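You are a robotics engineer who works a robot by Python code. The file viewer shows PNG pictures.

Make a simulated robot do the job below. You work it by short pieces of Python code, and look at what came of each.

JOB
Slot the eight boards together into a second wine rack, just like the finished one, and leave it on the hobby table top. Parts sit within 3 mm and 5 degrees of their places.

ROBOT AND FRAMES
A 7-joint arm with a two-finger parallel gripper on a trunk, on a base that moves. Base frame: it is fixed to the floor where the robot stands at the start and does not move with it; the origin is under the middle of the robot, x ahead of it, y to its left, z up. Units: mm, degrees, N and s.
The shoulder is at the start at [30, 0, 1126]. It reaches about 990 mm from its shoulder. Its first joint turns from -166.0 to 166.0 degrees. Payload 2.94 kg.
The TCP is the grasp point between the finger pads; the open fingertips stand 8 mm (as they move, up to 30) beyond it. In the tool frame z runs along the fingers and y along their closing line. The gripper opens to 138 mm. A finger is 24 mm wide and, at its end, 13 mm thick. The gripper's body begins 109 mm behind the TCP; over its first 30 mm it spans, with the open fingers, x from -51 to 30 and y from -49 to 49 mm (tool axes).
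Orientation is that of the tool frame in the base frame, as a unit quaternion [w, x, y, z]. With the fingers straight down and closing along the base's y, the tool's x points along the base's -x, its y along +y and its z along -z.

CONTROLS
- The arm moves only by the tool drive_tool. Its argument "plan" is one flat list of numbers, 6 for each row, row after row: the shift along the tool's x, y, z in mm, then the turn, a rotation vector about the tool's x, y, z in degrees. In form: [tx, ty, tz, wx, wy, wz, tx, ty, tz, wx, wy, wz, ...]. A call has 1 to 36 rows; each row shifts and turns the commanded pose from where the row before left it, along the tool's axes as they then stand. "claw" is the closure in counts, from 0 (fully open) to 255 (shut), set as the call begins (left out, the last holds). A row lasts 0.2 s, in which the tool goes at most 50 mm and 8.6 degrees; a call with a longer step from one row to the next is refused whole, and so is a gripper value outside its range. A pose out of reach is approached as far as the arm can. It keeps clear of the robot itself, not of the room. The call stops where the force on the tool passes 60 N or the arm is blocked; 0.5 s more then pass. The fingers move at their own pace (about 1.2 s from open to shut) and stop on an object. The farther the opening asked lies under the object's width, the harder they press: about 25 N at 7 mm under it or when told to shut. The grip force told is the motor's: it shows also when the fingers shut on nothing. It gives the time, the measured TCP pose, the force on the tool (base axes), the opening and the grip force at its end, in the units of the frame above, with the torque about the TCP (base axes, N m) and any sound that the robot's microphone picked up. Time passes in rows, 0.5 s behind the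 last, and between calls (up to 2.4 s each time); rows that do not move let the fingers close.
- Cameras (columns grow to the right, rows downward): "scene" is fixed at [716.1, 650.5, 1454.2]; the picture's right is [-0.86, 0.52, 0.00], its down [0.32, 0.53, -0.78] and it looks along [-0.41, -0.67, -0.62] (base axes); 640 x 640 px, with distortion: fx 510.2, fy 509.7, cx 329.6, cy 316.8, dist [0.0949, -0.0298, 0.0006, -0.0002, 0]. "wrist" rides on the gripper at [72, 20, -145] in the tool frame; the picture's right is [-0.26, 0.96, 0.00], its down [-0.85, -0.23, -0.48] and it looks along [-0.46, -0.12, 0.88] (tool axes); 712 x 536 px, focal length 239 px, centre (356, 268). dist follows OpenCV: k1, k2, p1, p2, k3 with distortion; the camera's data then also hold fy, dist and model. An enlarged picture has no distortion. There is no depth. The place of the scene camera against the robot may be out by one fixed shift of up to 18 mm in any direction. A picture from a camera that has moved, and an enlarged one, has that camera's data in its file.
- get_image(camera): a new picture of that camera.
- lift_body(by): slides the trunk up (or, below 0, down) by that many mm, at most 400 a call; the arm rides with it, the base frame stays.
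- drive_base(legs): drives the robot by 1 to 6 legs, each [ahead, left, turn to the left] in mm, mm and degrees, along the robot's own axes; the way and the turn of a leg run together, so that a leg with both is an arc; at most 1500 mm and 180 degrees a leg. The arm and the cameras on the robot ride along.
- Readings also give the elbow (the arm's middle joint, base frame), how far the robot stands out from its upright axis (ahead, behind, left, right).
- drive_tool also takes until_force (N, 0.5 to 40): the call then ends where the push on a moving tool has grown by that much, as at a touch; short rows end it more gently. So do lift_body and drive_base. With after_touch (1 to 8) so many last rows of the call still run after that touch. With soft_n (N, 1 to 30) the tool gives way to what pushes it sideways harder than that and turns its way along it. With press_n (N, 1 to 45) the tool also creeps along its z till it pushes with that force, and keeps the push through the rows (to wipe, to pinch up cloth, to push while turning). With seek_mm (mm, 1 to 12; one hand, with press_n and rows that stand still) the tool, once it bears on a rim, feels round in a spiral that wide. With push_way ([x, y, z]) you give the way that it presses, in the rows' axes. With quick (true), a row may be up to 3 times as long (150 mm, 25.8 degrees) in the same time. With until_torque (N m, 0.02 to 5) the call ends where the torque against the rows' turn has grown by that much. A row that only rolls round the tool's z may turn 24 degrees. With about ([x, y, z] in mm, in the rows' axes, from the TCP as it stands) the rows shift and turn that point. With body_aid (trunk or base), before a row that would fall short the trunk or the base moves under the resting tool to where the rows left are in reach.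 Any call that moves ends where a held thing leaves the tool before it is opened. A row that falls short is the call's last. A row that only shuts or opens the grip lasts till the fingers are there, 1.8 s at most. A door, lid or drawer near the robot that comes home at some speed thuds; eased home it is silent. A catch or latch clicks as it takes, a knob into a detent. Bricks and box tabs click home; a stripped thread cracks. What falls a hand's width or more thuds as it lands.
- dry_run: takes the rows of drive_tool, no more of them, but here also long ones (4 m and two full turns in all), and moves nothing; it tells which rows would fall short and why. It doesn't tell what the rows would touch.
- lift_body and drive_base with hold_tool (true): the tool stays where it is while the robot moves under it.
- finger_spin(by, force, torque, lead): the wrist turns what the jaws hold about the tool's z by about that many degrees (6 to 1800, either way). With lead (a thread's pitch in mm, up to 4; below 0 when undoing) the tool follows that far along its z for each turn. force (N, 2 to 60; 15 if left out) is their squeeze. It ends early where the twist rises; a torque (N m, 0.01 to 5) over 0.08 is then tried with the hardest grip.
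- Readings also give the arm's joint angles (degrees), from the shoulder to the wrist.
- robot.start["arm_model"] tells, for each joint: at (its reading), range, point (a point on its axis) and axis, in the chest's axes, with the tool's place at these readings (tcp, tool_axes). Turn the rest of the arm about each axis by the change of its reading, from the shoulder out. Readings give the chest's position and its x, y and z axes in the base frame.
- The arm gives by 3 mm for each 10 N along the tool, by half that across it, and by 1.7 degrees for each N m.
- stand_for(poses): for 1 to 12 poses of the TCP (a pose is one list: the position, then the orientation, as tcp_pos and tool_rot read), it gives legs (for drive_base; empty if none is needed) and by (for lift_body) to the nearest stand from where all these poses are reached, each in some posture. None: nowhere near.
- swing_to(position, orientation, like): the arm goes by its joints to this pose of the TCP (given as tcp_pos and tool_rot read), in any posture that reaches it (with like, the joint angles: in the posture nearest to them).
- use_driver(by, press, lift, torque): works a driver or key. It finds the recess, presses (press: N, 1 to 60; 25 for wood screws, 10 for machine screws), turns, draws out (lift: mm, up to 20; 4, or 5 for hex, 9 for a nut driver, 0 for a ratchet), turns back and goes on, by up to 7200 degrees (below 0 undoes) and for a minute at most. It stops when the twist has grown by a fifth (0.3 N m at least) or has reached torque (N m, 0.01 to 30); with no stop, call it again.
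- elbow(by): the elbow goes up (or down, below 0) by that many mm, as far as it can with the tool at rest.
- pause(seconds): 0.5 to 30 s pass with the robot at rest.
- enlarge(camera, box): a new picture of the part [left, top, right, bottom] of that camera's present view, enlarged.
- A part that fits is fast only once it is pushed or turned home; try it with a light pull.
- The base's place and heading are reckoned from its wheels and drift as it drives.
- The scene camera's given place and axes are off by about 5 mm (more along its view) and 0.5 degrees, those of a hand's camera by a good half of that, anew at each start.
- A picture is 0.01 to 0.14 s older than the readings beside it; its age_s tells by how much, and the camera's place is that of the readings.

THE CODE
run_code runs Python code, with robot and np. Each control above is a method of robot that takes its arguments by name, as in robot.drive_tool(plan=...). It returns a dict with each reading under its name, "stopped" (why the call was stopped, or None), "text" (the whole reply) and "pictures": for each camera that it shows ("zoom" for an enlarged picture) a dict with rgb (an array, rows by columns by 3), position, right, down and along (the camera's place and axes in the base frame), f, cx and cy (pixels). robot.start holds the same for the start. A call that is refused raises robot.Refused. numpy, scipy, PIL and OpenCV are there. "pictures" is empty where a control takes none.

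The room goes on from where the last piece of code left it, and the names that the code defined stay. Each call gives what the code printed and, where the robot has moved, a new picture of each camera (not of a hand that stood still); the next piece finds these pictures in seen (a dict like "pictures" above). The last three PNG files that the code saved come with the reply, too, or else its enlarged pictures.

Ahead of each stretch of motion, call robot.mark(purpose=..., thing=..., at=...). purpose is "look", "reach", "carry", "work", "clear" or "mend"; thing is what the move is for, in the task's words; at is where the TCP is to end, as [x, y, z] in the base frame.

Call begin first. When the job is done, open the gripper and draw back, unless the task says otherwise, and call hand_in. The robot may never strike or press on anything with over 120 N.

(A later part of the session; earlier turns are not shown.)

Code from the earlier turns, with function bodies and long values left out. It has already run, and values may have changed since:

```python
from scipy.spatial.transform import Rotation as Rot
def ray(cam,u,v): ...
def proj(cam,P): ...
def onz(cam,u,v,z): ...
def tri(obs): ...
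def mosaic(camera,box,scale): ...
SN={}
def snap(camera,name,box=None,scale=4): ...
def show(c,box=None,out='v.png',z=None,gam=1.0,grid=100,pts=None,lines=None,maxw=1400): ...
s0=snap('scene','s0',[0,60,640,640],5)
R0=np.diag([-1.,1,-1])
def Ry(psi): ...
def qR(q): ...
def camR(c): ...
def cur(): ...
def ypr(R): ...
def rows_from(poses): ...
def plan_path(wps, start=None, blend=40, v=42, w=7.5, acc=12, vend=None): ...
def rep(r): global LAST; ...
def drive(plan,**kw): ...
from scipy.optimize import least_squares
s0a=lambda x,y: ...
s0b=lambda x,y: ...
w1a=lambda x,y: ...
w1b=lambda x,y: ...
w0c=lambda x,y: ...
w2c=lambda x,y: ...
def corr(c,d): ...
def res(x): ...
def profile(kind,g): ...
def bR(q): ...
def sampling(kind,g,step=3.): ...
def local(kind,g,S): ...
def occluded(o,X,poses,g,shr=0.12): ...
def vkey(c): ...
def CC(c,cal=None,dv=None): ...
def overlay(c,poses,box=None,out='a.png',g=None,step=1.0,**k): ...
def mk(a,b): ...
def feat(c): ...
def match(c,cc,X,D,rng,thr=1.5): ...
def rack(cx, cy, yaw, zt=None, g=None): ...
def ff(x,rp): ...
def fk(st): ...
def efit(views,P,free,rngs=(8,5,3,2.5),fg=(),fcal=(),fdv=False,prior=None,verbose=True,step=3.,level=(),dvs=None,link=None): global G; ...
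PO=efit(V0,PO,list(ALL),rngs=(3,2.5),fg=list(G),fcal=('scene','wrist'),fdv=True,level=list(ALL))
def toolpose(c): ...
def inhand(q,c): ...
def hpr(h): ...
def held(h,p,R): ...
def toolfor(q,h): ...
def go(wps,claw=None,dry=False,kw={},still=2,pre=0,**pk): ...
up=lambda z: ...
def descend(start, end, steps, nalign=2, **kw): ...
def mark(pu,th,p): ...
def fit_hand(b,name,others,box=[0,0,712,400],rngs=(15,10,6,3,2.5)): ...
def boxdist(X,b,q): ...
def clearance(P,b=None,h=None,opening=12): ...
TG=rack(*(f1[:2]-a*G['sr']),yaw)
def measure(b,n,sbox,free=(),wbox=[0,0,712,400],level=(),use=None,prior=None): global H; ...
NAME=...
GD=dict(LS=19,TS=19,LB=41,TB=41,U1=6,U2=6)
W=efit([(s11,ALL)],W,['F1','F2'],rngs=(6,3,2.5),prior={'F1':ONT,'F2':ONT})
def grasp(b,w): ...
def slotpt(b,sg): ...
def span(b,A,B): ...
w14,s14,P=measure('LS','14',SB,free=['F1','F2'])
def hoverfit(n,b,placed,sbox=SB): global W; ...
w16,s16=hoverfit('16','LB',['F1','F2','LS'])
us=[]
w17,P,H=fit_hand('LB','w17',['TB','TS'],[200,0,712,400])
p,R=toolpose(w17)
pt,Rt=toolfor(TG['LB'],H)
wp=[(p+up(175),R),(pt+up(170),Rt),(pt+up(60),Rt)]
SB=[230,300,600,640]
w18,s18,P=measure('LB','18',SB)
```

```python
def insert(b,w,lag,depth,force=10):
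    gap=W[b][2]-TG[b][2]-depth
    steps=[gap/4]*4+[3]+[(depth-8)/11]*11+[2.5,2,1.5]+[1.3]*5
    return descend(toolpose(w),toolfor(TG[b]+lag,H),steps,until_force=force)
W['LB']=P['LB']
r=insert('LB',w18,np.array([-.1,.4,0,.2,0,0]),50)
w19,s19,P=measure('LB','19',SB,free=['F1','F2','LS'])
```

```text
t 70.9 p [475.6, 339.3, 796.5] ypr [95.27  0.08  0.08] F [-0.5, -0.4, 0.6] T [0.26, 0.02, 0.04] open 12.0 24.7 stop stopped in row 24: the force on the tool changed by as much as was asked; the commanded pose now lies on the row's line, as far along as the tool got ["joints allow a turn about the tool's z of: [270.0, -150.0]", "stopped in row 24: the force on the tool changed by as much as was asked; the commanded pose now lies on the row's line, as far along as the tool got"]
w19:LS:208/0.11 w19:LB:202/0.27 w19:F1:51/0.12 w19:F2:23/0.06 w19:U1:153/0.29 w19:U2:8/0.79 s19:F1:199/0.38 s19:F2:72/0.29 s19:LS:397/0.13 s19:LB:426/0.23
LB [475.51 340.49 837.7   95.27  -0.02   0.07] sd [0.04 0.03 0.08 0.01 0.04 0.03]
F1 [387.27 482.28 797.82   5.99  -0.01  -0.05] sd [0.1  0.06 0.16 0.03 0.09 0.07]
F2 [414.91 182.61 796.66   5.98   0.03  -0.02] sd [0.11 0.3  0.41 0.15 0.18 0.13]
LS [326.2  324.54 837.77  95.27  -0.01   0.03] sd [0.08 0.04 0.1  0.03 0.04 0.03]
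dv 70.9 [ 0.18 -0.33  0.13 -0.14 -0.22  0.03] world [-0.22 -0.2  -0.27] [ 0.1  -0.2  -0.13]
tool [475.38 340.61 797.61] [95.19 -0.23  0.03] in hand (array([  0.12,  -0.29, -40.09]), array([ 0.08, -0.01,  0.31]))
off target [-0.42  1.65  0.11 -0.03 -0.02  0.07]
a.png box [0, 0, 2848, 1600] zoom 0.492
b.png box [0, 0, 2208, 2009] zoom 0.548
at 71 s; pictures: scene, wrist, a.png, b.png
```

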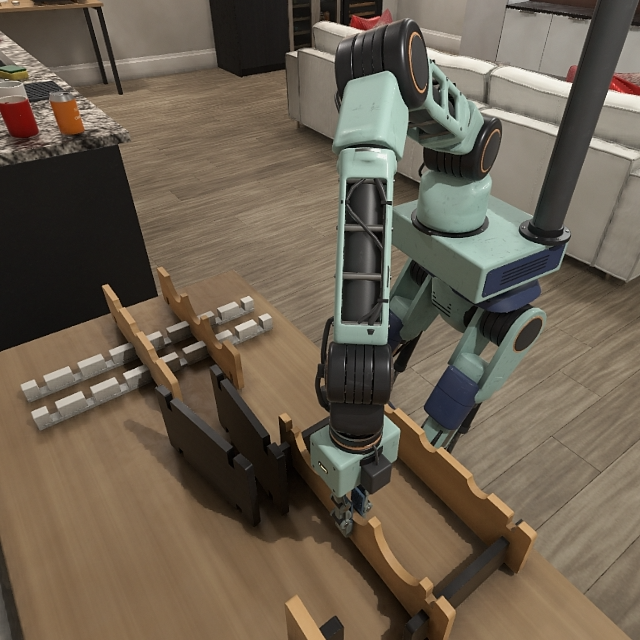

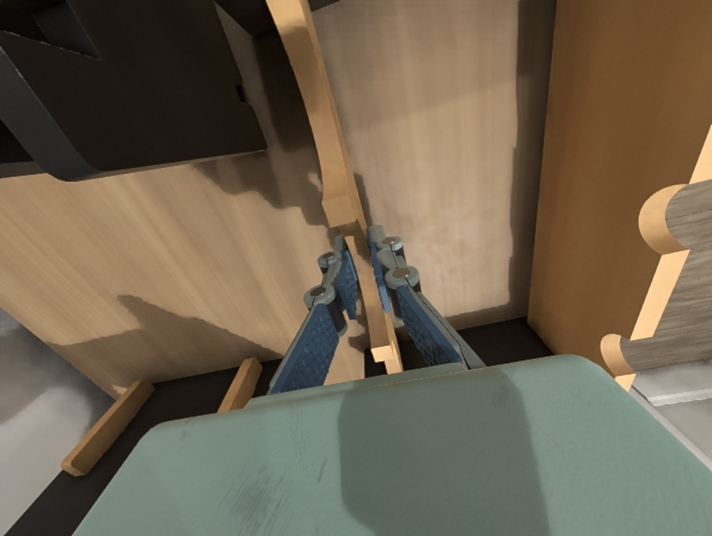

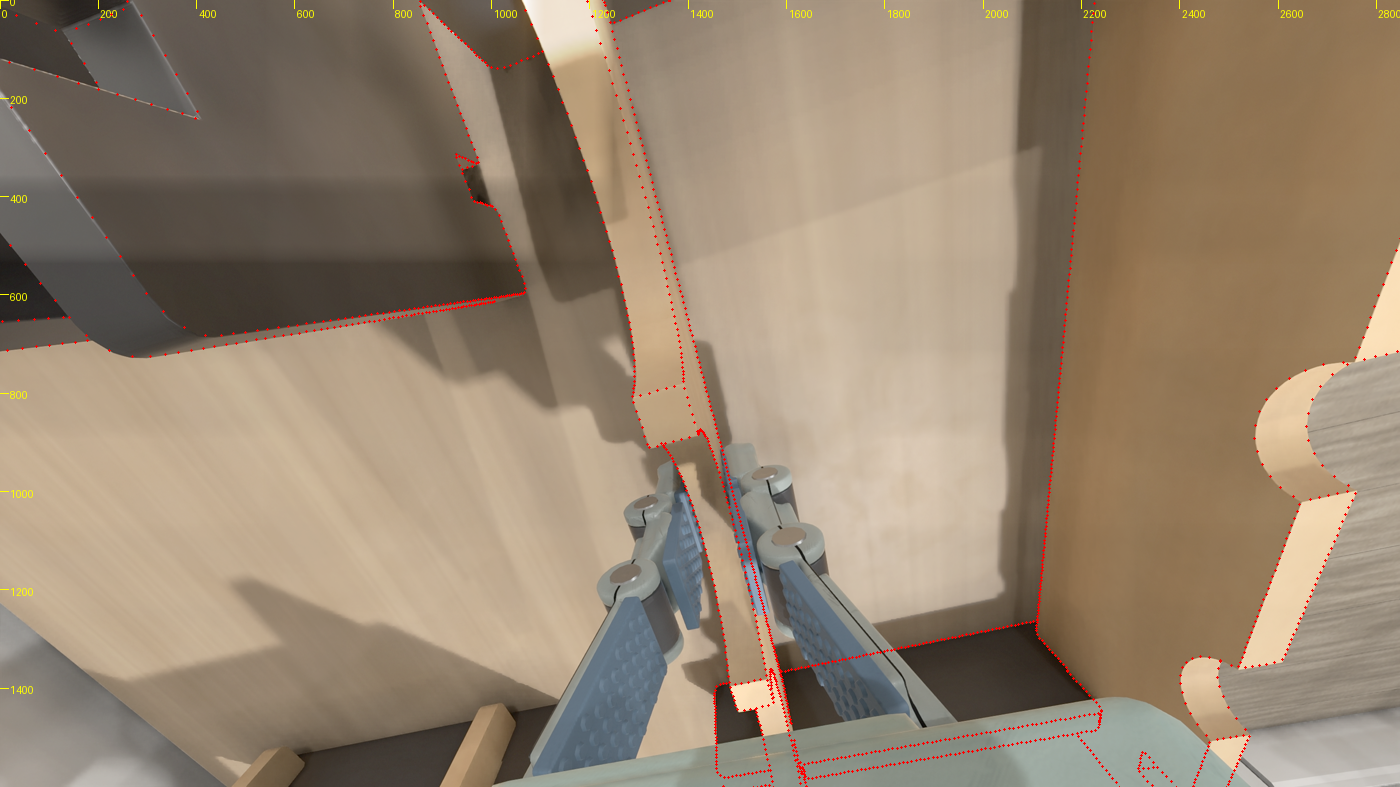

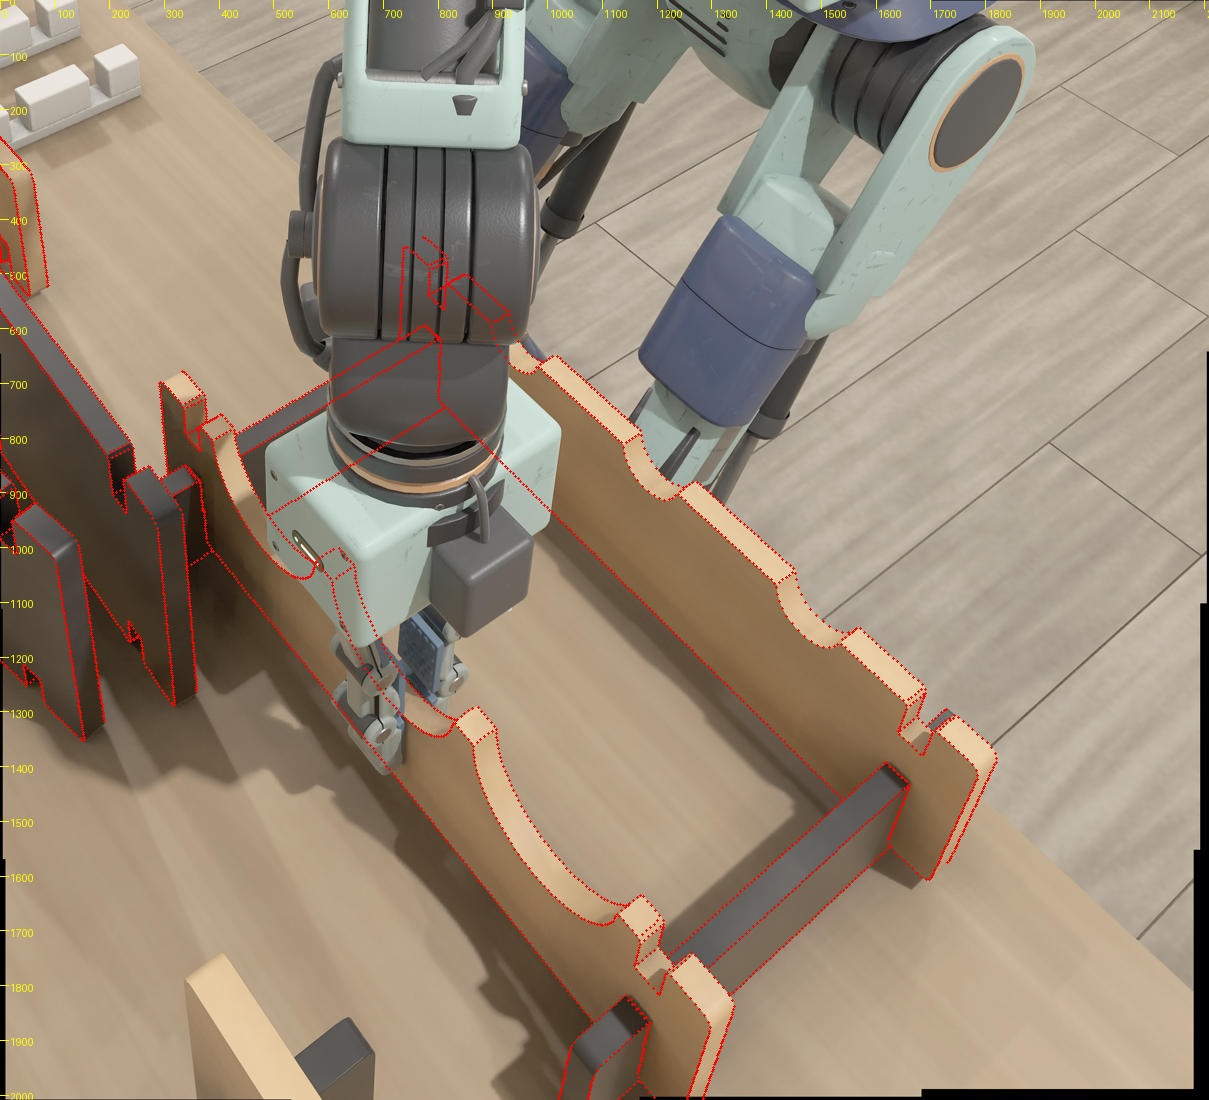

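```python
W.update({k:P[k] for k in('LS','LB','F1','F2')});W['F2'][2]=797.6
def square():
    ya=(W['LS'][3]+W['LB'][3])/2;a=np.array([np.cos(np.radians(ya)),np.sin(np.radians(ya)),0])
    print('rail offset',round((W['LB'][:3]-W['LS'][:3])@a,2),'feet skew',round(W['F1'][3]+90-ya,2),round(W['F2'][3]+90-ya,2),'F2 in F1',bR(W['F1']).T@(W['F2'][:3]-W['F1'][:3]))
square()
p,R=toolpose(w19)
mark('work',NAME['LB']+' (square the frame)',p+R@[2.7,0,0])
drive([1.0,0,0,0,0,0,1.0,0,0,0,0,0,.7,0,0,0,0,0]+[0.]*6)
PR={k:np.array([30,30,.15,30,.1,.3]) for k in('F1','F2','LS')}
w20,s20,P=measure('LB','20',SB,free=['F1','F2','LS'],prior=PR)
W.update({k:P[k] for k in('LS','LB','F1','F2')});square()
```

```text
rail offset 2.18 feet skew 0.73 0.72 F2 in F1 [  -3.8  -300.93   -0.48]
t 71.7 p [477.2, 336.3, 797.4] ypr [95.19 -0.18 -0.32] F [0.8, 1.5, -0.2] T [0.1, -0.02, -0.07] open 12.0 25.0 stop None ["joints allow a turn about the tool's z of: [270.0, -150.0]"]
w20:LS:208/0.13 w20:LB:205/0.29 w20:F1:50/0.11 w20:F2:27/0.19 w20:U1:159/0.4 w20:U2:9/0.79 s20:F1:202/0.44 s20:F2:74/0.36 s20:LS:403/0.13 s20:LB:427/0.24
LB [475.93 337.9  837.78  95.29  -0.02  -0.03] sd [0.04 0.03 0.07 0.01 0.03 0.03]
F1 [387.47 480.93 797.85   5.31  -0.01   0.02] sd [0.09 0.05 0.1  0.03 0.06 0.07]
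F2 [414.83 181.71 797.56   5.19   0.04  -0.19] sd [0.09 0.16 0.13 0.11 0.07 0.11]
LS [326.36 324.14 837.79  95.26  -0.01   0.03] sd [0.06 0.04 0.08 0.03 0.03 0.03]
dv 71.7 [-0.37  0.1   0.04 -0.04  0.01 -0.06] world [0.38 0.04 0.01] [ 0.03 -0.02  0.06]
tool [475.91 338.18 797.63] [95.2  -0.25 -0.19] in hand (array([  0.43,  -0.16, -40.15]), array([ 0.09, -0.23,  0.2 ]))
off target [-0.   -0.94  0.18 -0.   -0.02 -0.03]
a.png box [0, 0, 2848, 1600] zoom 0.492
b.png box [0, 0, 2208, 2009] zoom 0.548
rail offset -0.05 feet skew 0.03 -0.08 F2 in F1 [  -0.44 -300.47   -0.19]
at 72 s; pictures: scene, wrist, a.png, b.png
```

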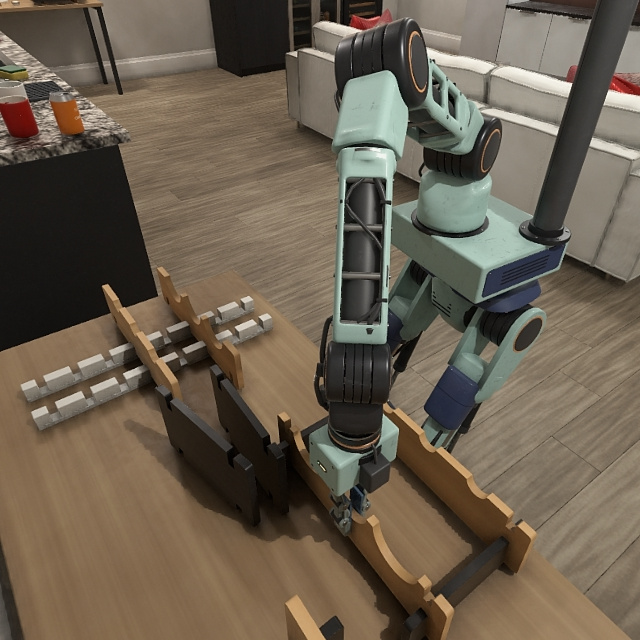

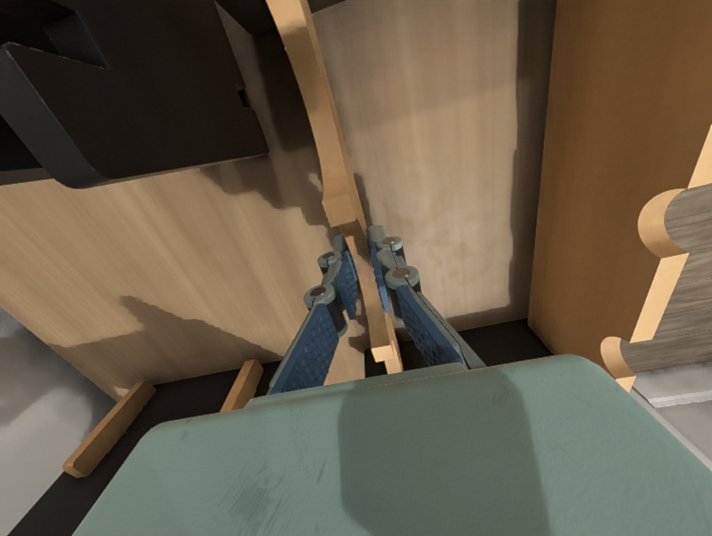

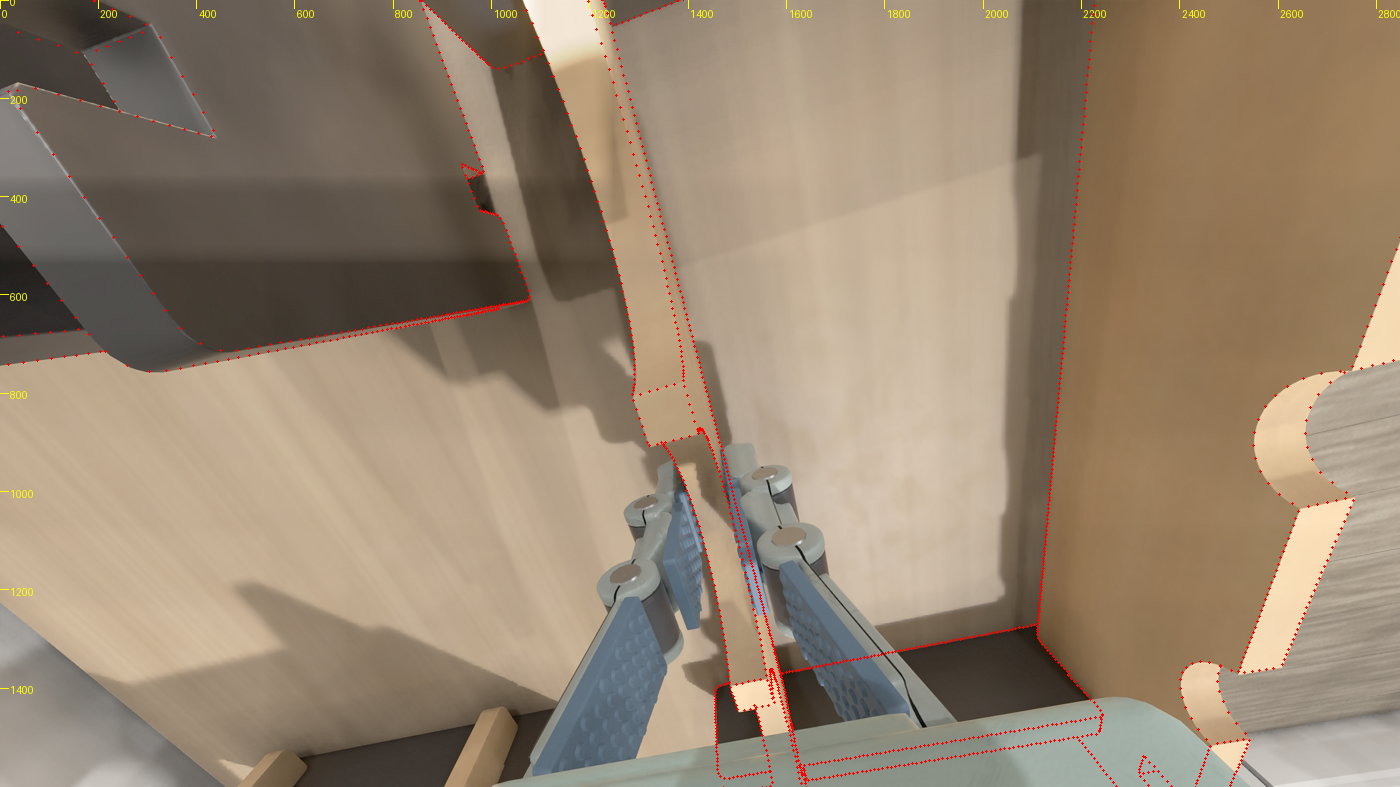

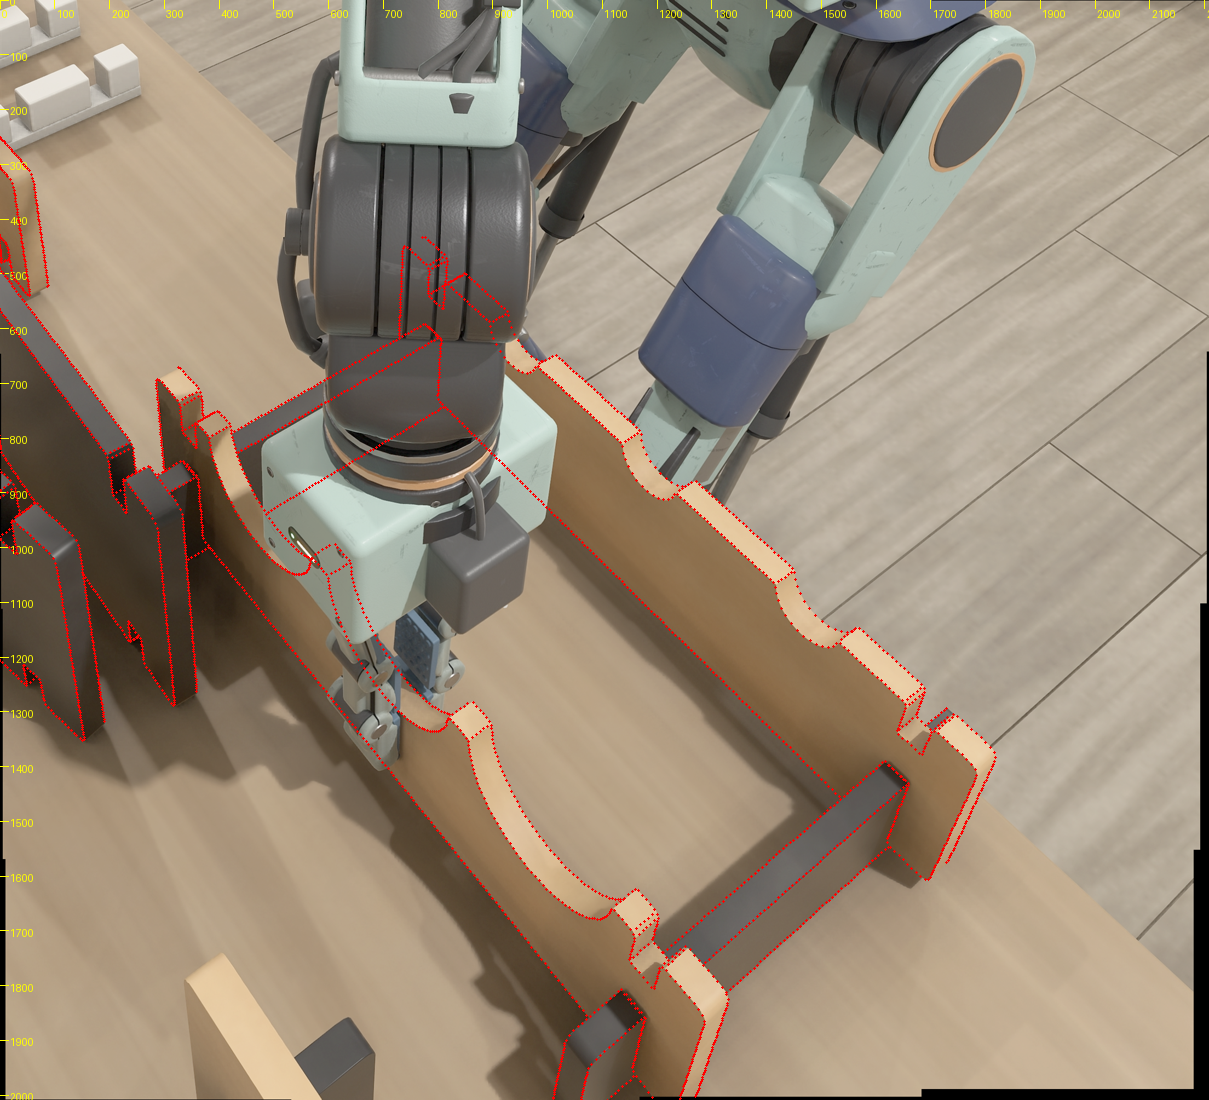

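```python
def T4(p,R): M=np.eye(4);M[:3,:3]=R;M[:3,3]=p;return M
def Hh(t,e): return np.array(t,float),R0@Rot.from_euler('ZYX',e,degrees=True).as_matrix()
def tf(q,h,dz=0): p,R=toolfor(np.array(q,float),h);return p+up(dz),R
def at(b,dz): return PO[b][:3]+up(dz),Ry(PO[b][3])
MV=[('w3',at('F1',-2),'w4',0),('w4',(np.array([386.54,479.63,797.88+14])+Ry(5.33)@[1.4,0,0],Ry(5.4)),'w5',0),
('w5',tf([385.66,481.03,797.88,5.4,0,0],Hh([-1.41,-.43,-4.07],[0,.08,1.02])),'w6',1),('w6',at('F2',50),'w7',0),('w7',at('F2',-4),'w8',0),
('w8',tf(TG['F2'],Hh([.36,.34,-3.44],[-.08,.04,-.45]),14),'w9',0),('w9',tf(TG['F2'],Hh([.37,.34,-3.28],[-.02,-.04,-.51])),'w10',1),
('w10',at('LS',45),'w11',0),('w11',at('LS',-19),'w12',0),('w12',tf(TG['LS'],Hh([-.22,-.65,-19.46],[.11,-.04,.85]),60),'w13',0),
('w13',tf(TG['LS'],Hh([-.49,-.66,-19.27],[.08,.07,.88])),'w14',1),('w14',toolpose(w14),'w15',1),('w15',at('LB',42),'w16',0),('w16',at('LB',-41),'w17',0),
('w17',tf(TG['LB'],Hh([.49,-.21,-40.24],[.04,-.13,.25]),60),'w18',0),('w18',tf(TG['LB']+[-.1,.4,0,.2,0,0],Hh([.34,-.14,-40.18],[.02,-.1,.17])),'w19',1),
('w19',(toolpose(w19)[0]+toolpose(w19)[1]@[2.7,0,0],toolpose(w19)[1]),'w20',0)]
def chain(x,pr=False):
    p,R=toolpose(SN[MV[0][0]]);C=T4(p+x[:3],Rot.from_rotvec(x[3:],degrees=True).as_matrix()@R);E=[-x]
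    for a,t,b,st in MV:
        C=C@np.linalg.inv(T4(*(toolpose(SN[a]) if isinstance(a,str) else a)))@T4(*t);p,R=toolpose(SN[b])
        if st: C[2,3]=p[2]
        E.append(np.r_[p-C[:3,3],Rot.from_matrix(R@C[:3,:3].T).as_rotvec(degrees=True)])
        if pr: print(b,st,np.round(p),E[-1],'reading-cmd',SN[b]['state']['tcp_pos']-C[:3,3],SN[b]['state']['joint angles'])
    return (np.array(E)/[.7,.7,.7,.15,.15,.15]).ravel() if not pr else C
sc=least_squares(chain,np.zeros(6));print(sc.x);CMD=chain(sc.x,True)
```

```text
[ 0.59  0.16 -1.82 -0.14 -0.17  0.2 ]
w4 0 [ 399. -192.  802.] [ 0.19 -1.32 -0.11  0.22  0.2   0.  ] reading-cmd [-0.08 -0.81 -0.63] [44.5, 40.8, 19.9, 119.0, -31.3, 25.4, -95.9]
w5 0 [384. 481. 808.] [-0.71  0.44 -1.71 -0.21  0.09  0.1 ] reading-cmd [-0.43 -0.65 -0.31] [-47.3, 57.1, 10.3, 76.8, -12.1, 47.4, 55.7]
w6 1 [384. 482. 793.] [-0.64  0.69  0.   -0.3   0.01  0.23] reading-cmd [-0.16 -1.46 -0.25] [-47.9, 59.0, 9.7, 75.6, -12.4, 47.1, 56.0]
w7 0 [ 454. -187.  852.] [ 0.51 -0.87 -0.21  0.08 -0.03 -0.15] reading-cmd [ 0.04 -1.41 -0.75] [42.9, 38.8, 23.5, 109.8, -24.3, 36.5, -99.1]
w8 0 [ 455. -185.  803.] [ 0.33 -0.43  0.62  0.    0.19 -0.02] reading-cmd [ 0.52 -0.5   1.27] [39.3, 44.7, 19.8, 109.1, -27.8, 31.2, -96.1]
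w9 0 [415. 183. 808.] [ 0.06  0.43  0.51 -0.03  0.11  0.1 ] reading-cmd [0.53 0.02 0.29] [-20.0, 38.7, 5.8, 117.5, -7.9, 23.9, 25.9]
w10 1 [415. 182. 795.] [-0.27  0.45  0.   -0.11  0.1  -0.19] reading-cmd [-0.3  -0.74 -0.37] [-20.2, 40.7, 5.4, 117.0, -7.9, 22.4, 26.2]
w11 0 [ 572. -174.  880.] [-0.47  0.16 -0.06  0.18 -0.2   0.03] reading-cmd [-0.18 -1.06 -0.2 ] [31.2, 47.2, 19.8, 85.0, -18.3, 51.0, -101.4]
w12 0 [ 572. -175.  816.] [ 0.41  0.2  -0.44  0.13 -0.17 -0.09] reading-cmd [-0.65  0.59  0.39] [29.5, 53.5, 17.6, 84.7, -20.3, 45.0, -99.3]
w13 0 [324. 325. 878.] [-0.34  1.08 -0.24  0.19 -0.09  0.17] reading-cmd [-0.93 -0.52 -0.85] [-24.8, 33.2, 28.1, 115.6, -26.5, 36.9, -25.2]
w14 1 [326. 323. 818.] [ 0.02  0.58  0.   -0.03 -0.05 -0.11] reading-cmd [ 0.83 -0.34 -0.33] [-29.1, 40.4, 22.5, 115.4, -31.3, 29.7, -20.9]
w15 1 [326. 324. 818.] [ 0.38  1.17  0.   -0.05 -0.14 -0.09] reading-cmd [ 0.43  0.76 -0.34] [-29.2, 40.5, 22.4, 115.3, -31.4, 29.7, -20.8]
w16 0 [ 688. -165.  875.] [ 0.64 -0.77 -1.31 -0.14 -0.19 -0.1 ] reading-cmd [-1.06 -1.02 -0.77] [22.5, 66.6, 21.8, 46.8, -21.6, 69.6, -100.9]
w17 0 [ 686. -163.  795.] [ 0.42 -0.75 -0.46 -0.2  -0.3  -0.16] reading-cmd [-1.63 -2.05 -0.63] [21.9, 73.2, 20.5, 46.9, -22.4, 62.8, -100.4]
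w18 0 [475. 338. 860.] [ 0.16 -1.26 -0.78  0.18 -0.06  0.3 ] reading-cmd [ 0.98 -2.29 -0.86] [-20.5, 48.6, 24.4, 88.3, -24.2, 48.4, -41.9]
w19 1 [475. 341. 798.] [-0.19  0.04  0.    0.29 -0.11  0.01] reading-cmd [ 0.03 -1.27 -1.11] [-22.8, 55.3, 21.6, 86.8, -26.5, 43.0, -39.7]
w20 0 [476. 338. 798.] [ 0.09  0.3   0.01  0.08 -0.13  0.02] reading-cmd [ 1.39 -1.58 -0.22] [-22.7, 55.2, 21.5, 87.1, -26.6, 43.0, -39.7]
at 72 s; pictures: none, as the robot has not moved
```

```python
def drive(plan,**kw):
    global CMD
    r=rep(robot.drive_tool(plan=plan,**kw))
    for row in np.reshape(plan,(-1,6)): CMD=CMD@T4(row[:3],Rot.from_rotvec(row[3:],degrees=True).as_matrix())
    if r['stopped']: CMD[2,3]=r['tcp_pos'][2]+.4
    return r
cmd=lambda:(CMD[:3,3].copy(),CMD[:3,:3].copy())
def unb(pose,b): b=np.array(b,float);return pose[0]-b[:3],Rot.from_rotvec(-b[3:],degrees=True).as_matrix()@pose[1]
def err(w): p,R=toolpose(w);e=np.r_[p-CMD[:3,3],Rot.from_matrix(R@CMD[:3,:3].T).as_rotvec(degrees=True)];print('seen - commanded',e);return e
p,R=cmd();q=W['U1'];bU=[.1,.1,-.3,.05,-.15,0]
wp=[(p+up(175),R),unb((q[:3]+up(100),Ry(q[3])),bU),unb((q[:3]+up(45),Ry(q[3])),bU)]
d=clearance(go(wp,start=(p,R),blend=[75,45],dry=True),opening=36);assert min(d.values())>10
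mark('clear',NAME['LB'],p)
drive([0.]*6,claw=190)
mark('reach',NAME['U1'],q[:3]-up(GD['U1']))
go(wp,start=(p,R),blend=[75,45])
w21,s21=hoverfit('21','U1',['F1','F2','LS','LB']);e=err(w21);square()
```

```text
15 every row is in reach
13 rows; clearance {'TB': 151.9, 'LS': 100.2, 'TS': 148.4, 'LB': 11.8, 'F1': 130.6, 'F2': 97.0, 'U1': 19.3, 'U2': 27.5, 'ref': 109.0}
t 72.5 p [474.5, 334.5, 796.8] ypr [95.19 -0.18 -0.32] F [0.0, 0.0, -0.4] T [0.0, 0.06, 0.01] open 35.6 0.1 stop None ['mean force: [0.47, 0.67, 0.0]', "joints allow a turn about the tool's z of: [270.0, -150.0]"]
t 75.6 p [547.8, 150.9, 923.3] ypr [93.56  0.07 -0.25] F [0.0, 0.1, 0.0] T [0.01, 0.0, -0.01] open 35.6 0.1 stop None ['mean force: [0.08, 0.0, -0.39]', "joints allow a turn about the tool's z of: [290.0, -130.0]"]
s21:F1:201/0.37 s21:F2:170/0.29 s21:LS:523/0.12 s21:LB:518/0.2
F1 [387.43 480.72 797.84   5.23  -0.04  -0.01] sd [0.1  0.05 0.1  0.03 0.08 0.06]
F2 [414.97 181.29 797.55   5.17  -0.02  -0.14] sd [0.12 0.09 0.1  0.08 0.09 0.1 ]
LS [326.38 324.06 837.78  95.28  -0.     0.07] sd [0.07 0.05 0.09 0.02 0.03 0.04]
LB [475.86 337.51 837.75  95.26  -0.     0.06] sd [0.05 0.04 0.09 0.02 0.03 0.04]
w21:F1:32/0.21 w21:F2:174/0.41 w21:TB:61/0.18 w21:LS:380/0.17 w21:TS:103/0.18 w21:LB:169/0.33 w21:U1:416/0.27 w21:U2:310/0.27
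dv 75.6 [ 1.56 -1.28  1.25  0.03  0.02  0.09] world [-1.63 -0.21 -1.72] [-0.02  0.06 -0.07]
tool [546.89 152.   922.32] [93.64 -0.13 -0.17] board [547.9  154.27 877.31  93.73   0.     0.02]
a.png box [0, 0, 2848, 1600] zoom 0.492
b.png box [0, 0, 2089, 2010] zoom 0.547
seen - commanded [-0.91 -2.18 -0.29 -0.12 -0.28 -0.09]
rail offset -0.32 feet skew -0.03 -0.09 F2 in F1 [   0.12 -300.69   -0.33]
at 76 s; pictures: scene, wrist, a.png, b.png
```

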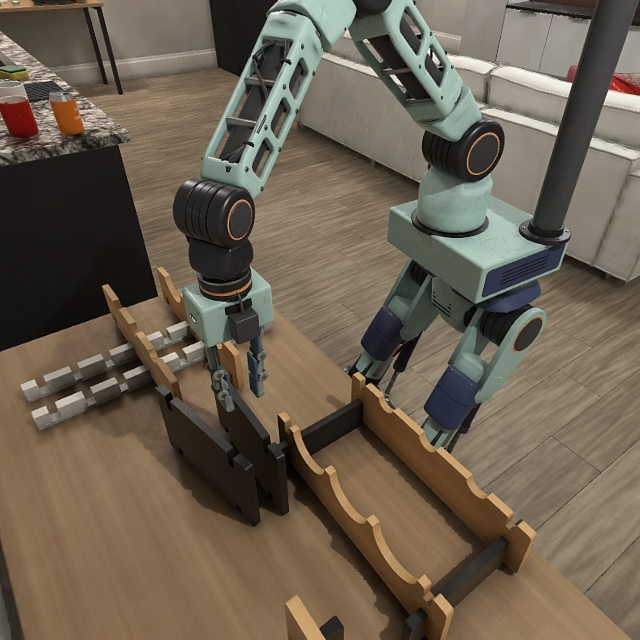

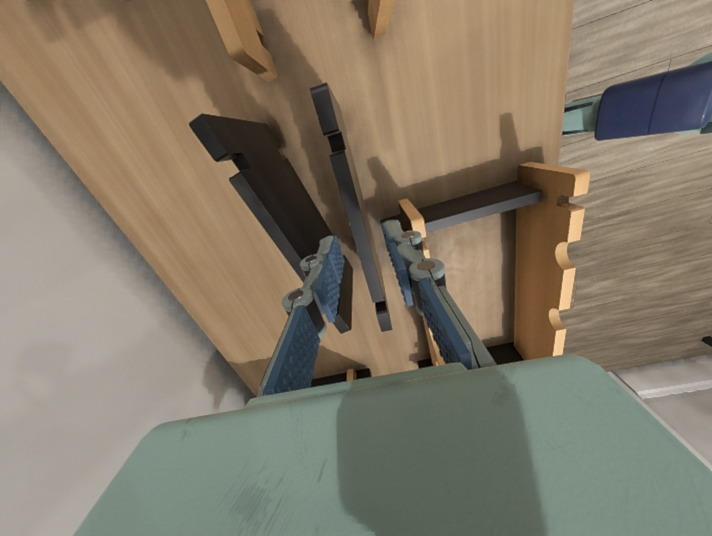

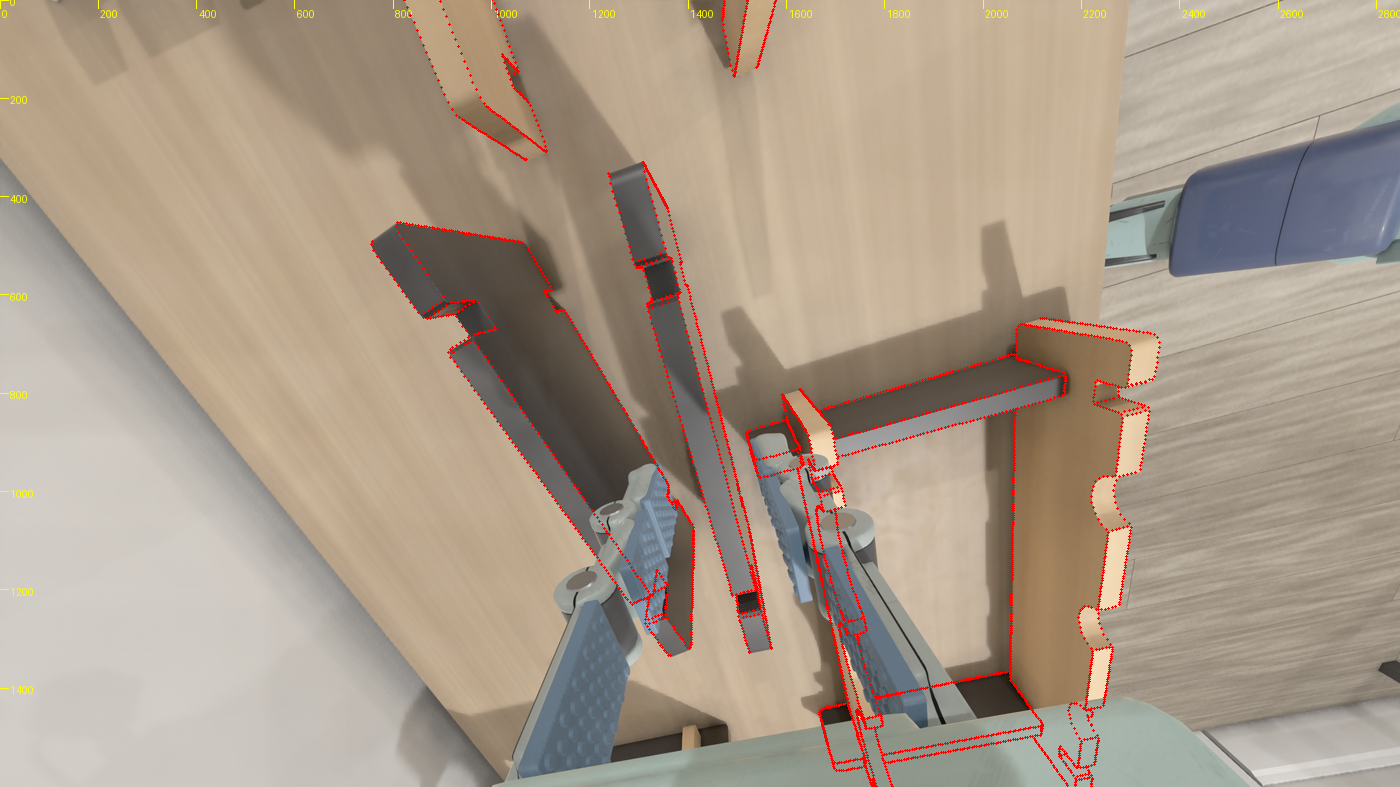

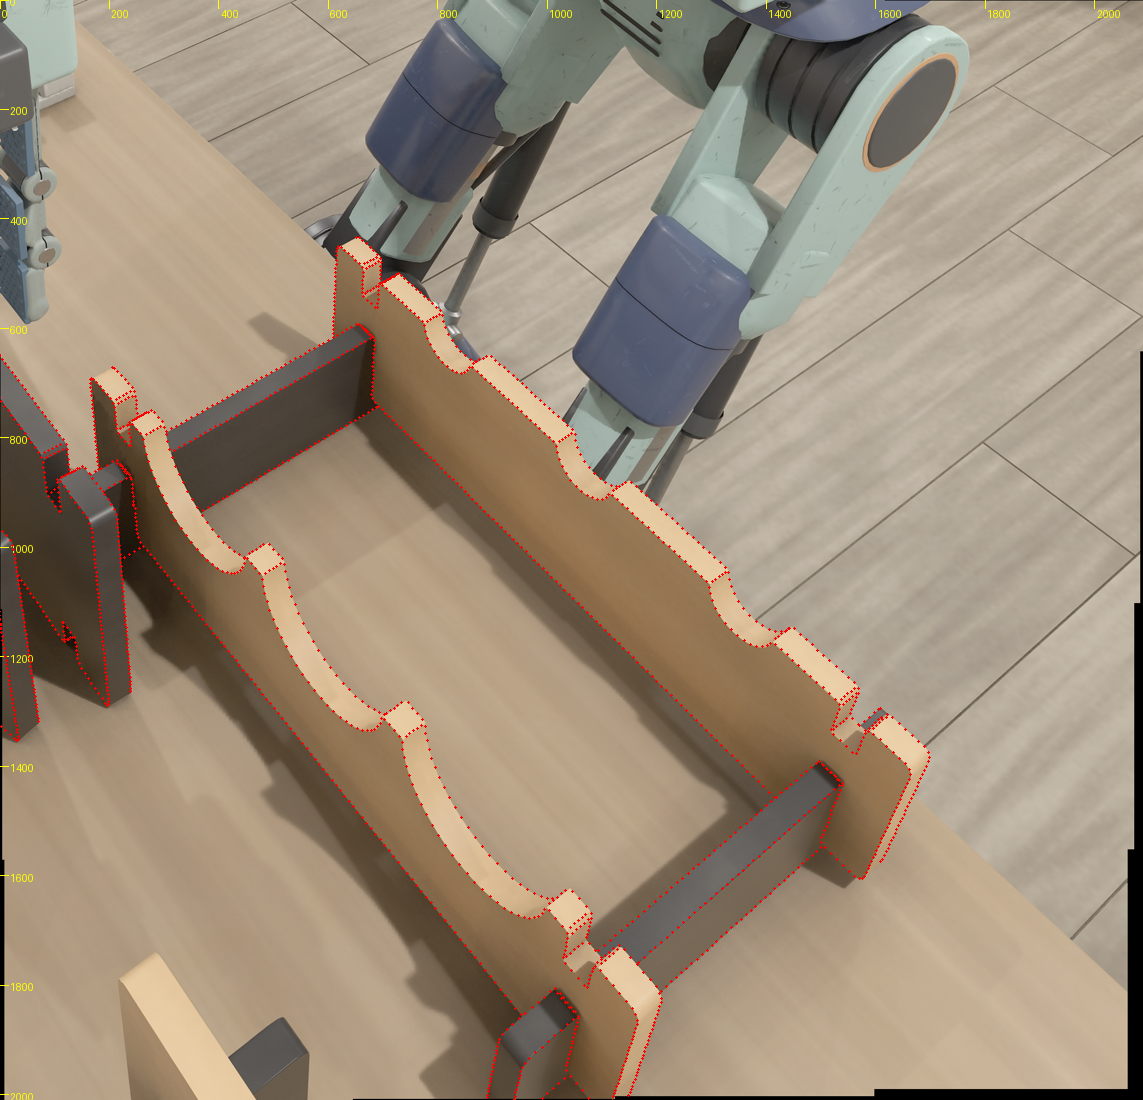

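```python
def grasp(b,bias):
    q=W[b];p,R=cmd()
    go([unb((np.r_[q[:2],p[2]-20],Ry(q[3])),bias),unb((q[:3]-up(GD[b]),Ry(q[3])),bias)],start=(p,R),blend=12,acc=10,still=0)
    drive([0.]*6,claw=255)
grasp('U1',e*.5)
w22,P,H=fit_hand('U1','w22',['U2','LS','LB','F2','TS','TB']);e=err(w22)
overlay(w22,P,None,'a.png',gam=.7,step=2,grid=200)
TG['U1']=span('U1',slotpt('LS',1),slotpt('LB',1))
b1=np.array([-.65,.6,-1,-.27,.04,.15])
p,R=cmd();pt,Rt=unb(toolfor(TG['U1'],H),b1)
wp=[(p+up(170),R),(pt+up(112),Rt),(pt+up(50),Rt)]
d=clearance(go(wp,start=(p,R),blend=[55,38],dry=True),'U1',H)
```

```text
t 76.9 p [549.2, 154.6, 870.9] ypr [93.56  0.07 -0.25] F [-0.3, 0.4, 0.7] T [0.02, -0.01, -0.02] open 35.6 0.1 stop None ["joints allow a turn about the tool's z of: [290.0, -130.0]"]
t 77.7 p [549.1, 154.6, 871.0] ypr [93.56  0.07 -0.25] F [-0.5, -1.1, 0.1] T [0.03, 0.0, 0.02] open 11.9 24.5 stop None ['mean force: [-0.51, 0.06, -0.1]', "joints allow a turn about the tool's z of: [290.0, -130.0]"]
w22:U1:326/0.2 w22:U2:288/0.32 w22:LS:341/0.13 w22:LB:199/0.26 w22:F2:194/0.55 w22:TS:78/0.2 w22:TB:9/0.4
U1 [549.59 154.36 877.52  93.72   0.06   0.75] sd [0.05 0.05 0.13 0.02 0.09 0.03]
dv 77.7 [-0.19 -0.86 -0.4  -0.   -0.    0.  ] world [-0.01 -0.96 -0.05] [ 0. -0. -0.]
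tool [549.05 155.56 870.44] [93.63 -0.14 -0.2 ] in hand (array([ 1.26, -0.48, -7.07]), array([ 0.09, -0.15,  0.87]))
seen - commanded [ 0.69  0.2  -1.02 -0.25 -0.28 -0.14]
a.png box [0, 0, 2848, 1600] zoom 0.492
slots apart 150.1330412695699 dz -0.033188386756478394 target [387.32 480.43 937.61   5.14   0.     0.  ]
22 every row is in reach
20 rows; clearance {'TB': 64.7, 'LS': 11.5, 'TS': 58.5, 'LB': 11.7, 'F1': 51.4, 'F2': 13.4, 'U2': 22.0, 'ref': 69.5}
at 78 s; pictures: scene, wrist, a.png
```

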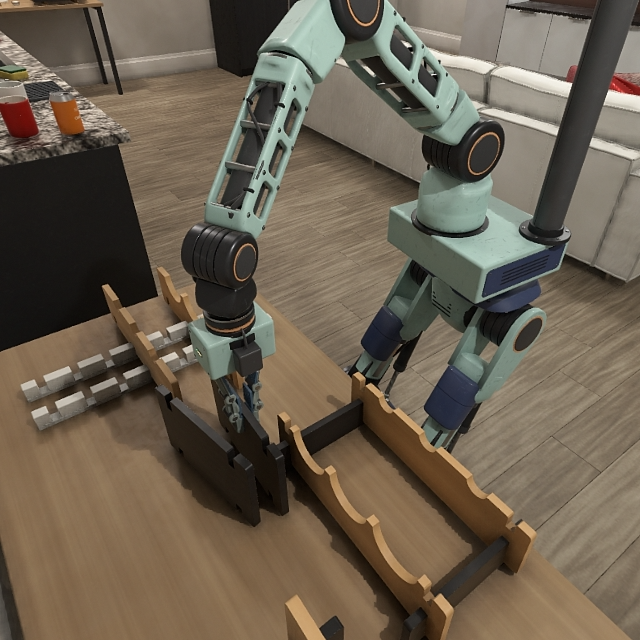

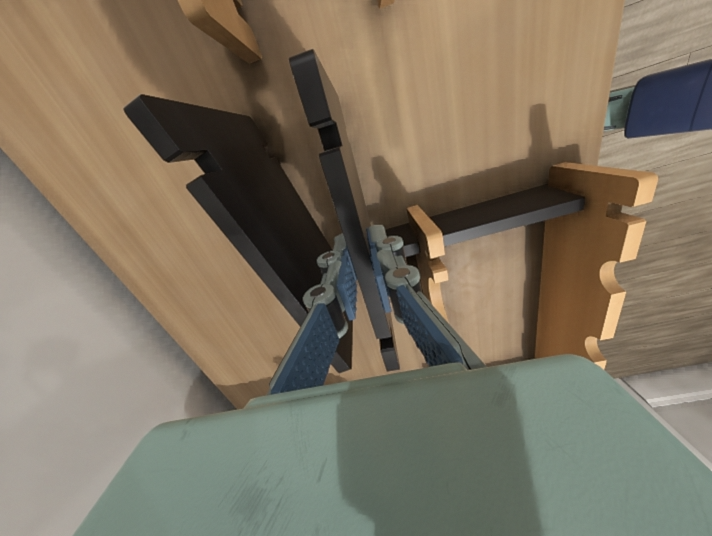

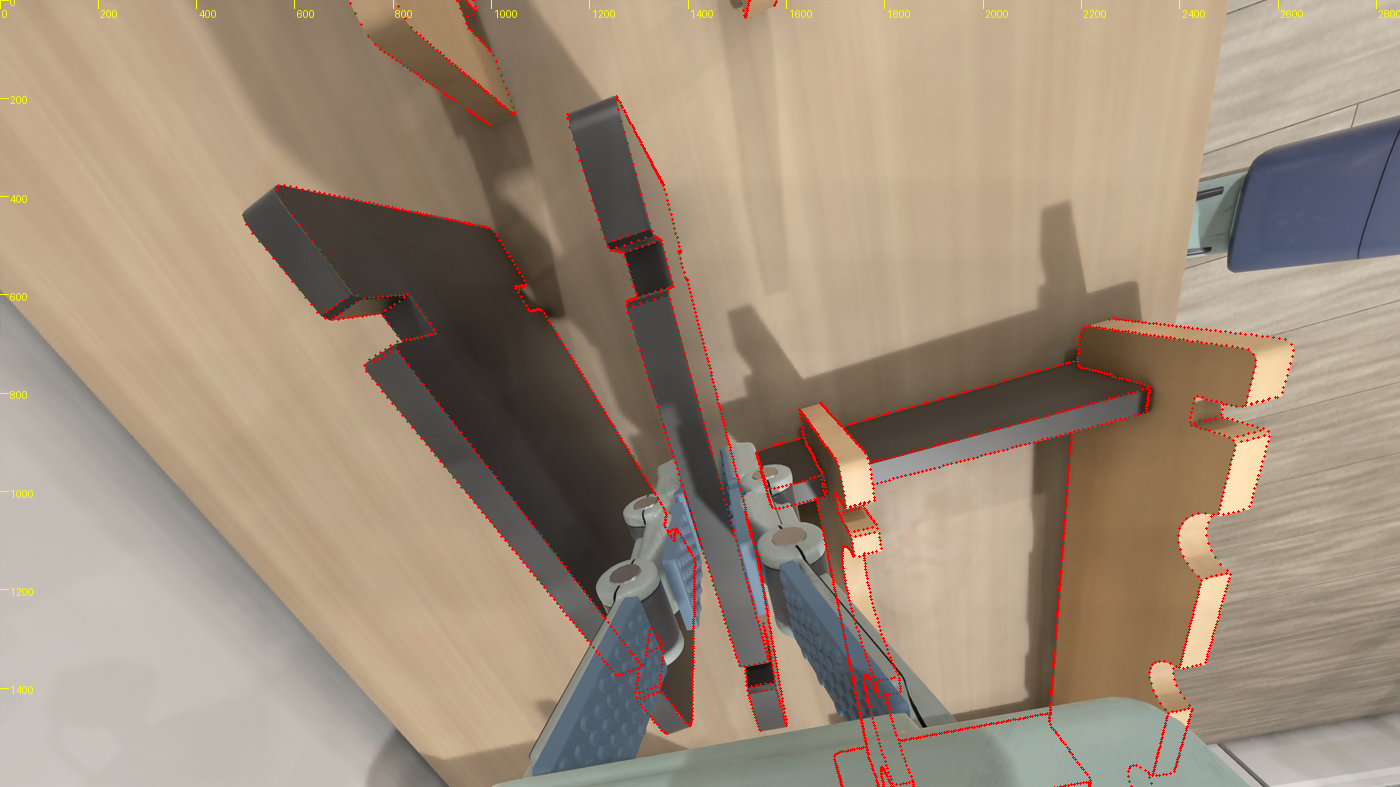

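```python
mark('carry',NAME['U1'],pt)
go(wp,start=(p,R),blend=[55,38],vend=8)
SB=[230,330,640,640]
w23,s23,P=measure('U1','23',SB);e=err(w23)
```

```text
t 82.7 p [390.2, 477.2, 980.3] ypr [ 5.16 -0.25 -0.45] F [-0.8, 0.4, -1.7] T [-0.01, -0.02, 0.04] open 11.9 25.1 stop None ['mean force: [0.35, -0.12, -2.18]', "joints allow a turn about the tool's z of: [150.0, -250.0]"]
w23:TB:260/0.19 w23:LS:311/0.39 w23:TS:396/0.21 w23:LB:341/0.29 w23:F1:117/0.24 w23:F2:266/0.44 w23:U1:323/0.32 w23:U2:439/0.3 s23:U1:355/0.21
U1 [387.85 479.37 987.62   5.28  -0.45   0.24] sd [0.05 0.04 0.1  0.01 0.03 0.02]
dv 82.7 [ 1.6   0.15 -0.96  0.05 -0.02  0.1 ] world [-0.05  1.64  0.9 ] [ 0.03  0.04 -0.1 ]
tool [389.12 479.84 980.63] [ 5.19 -0.3  -0.59] in hand (array([ 1.28, -0.42, -6.99]), array([ 0.09, -0.21,  0.86]))
off target [ 0.53 -1.06 50.01  0.14 -0.45  0.24]
a.png box [0, 0, 2848, 1600] zoom 0.492
b.png box [0, 0, 2442, 1837] zoom 0.573
seen - commanded [-0.06 -0.48 -0.9   0.02 -0.33  0.28]
at 83 s; pictures: scene, wrist, a.png, b.png
```

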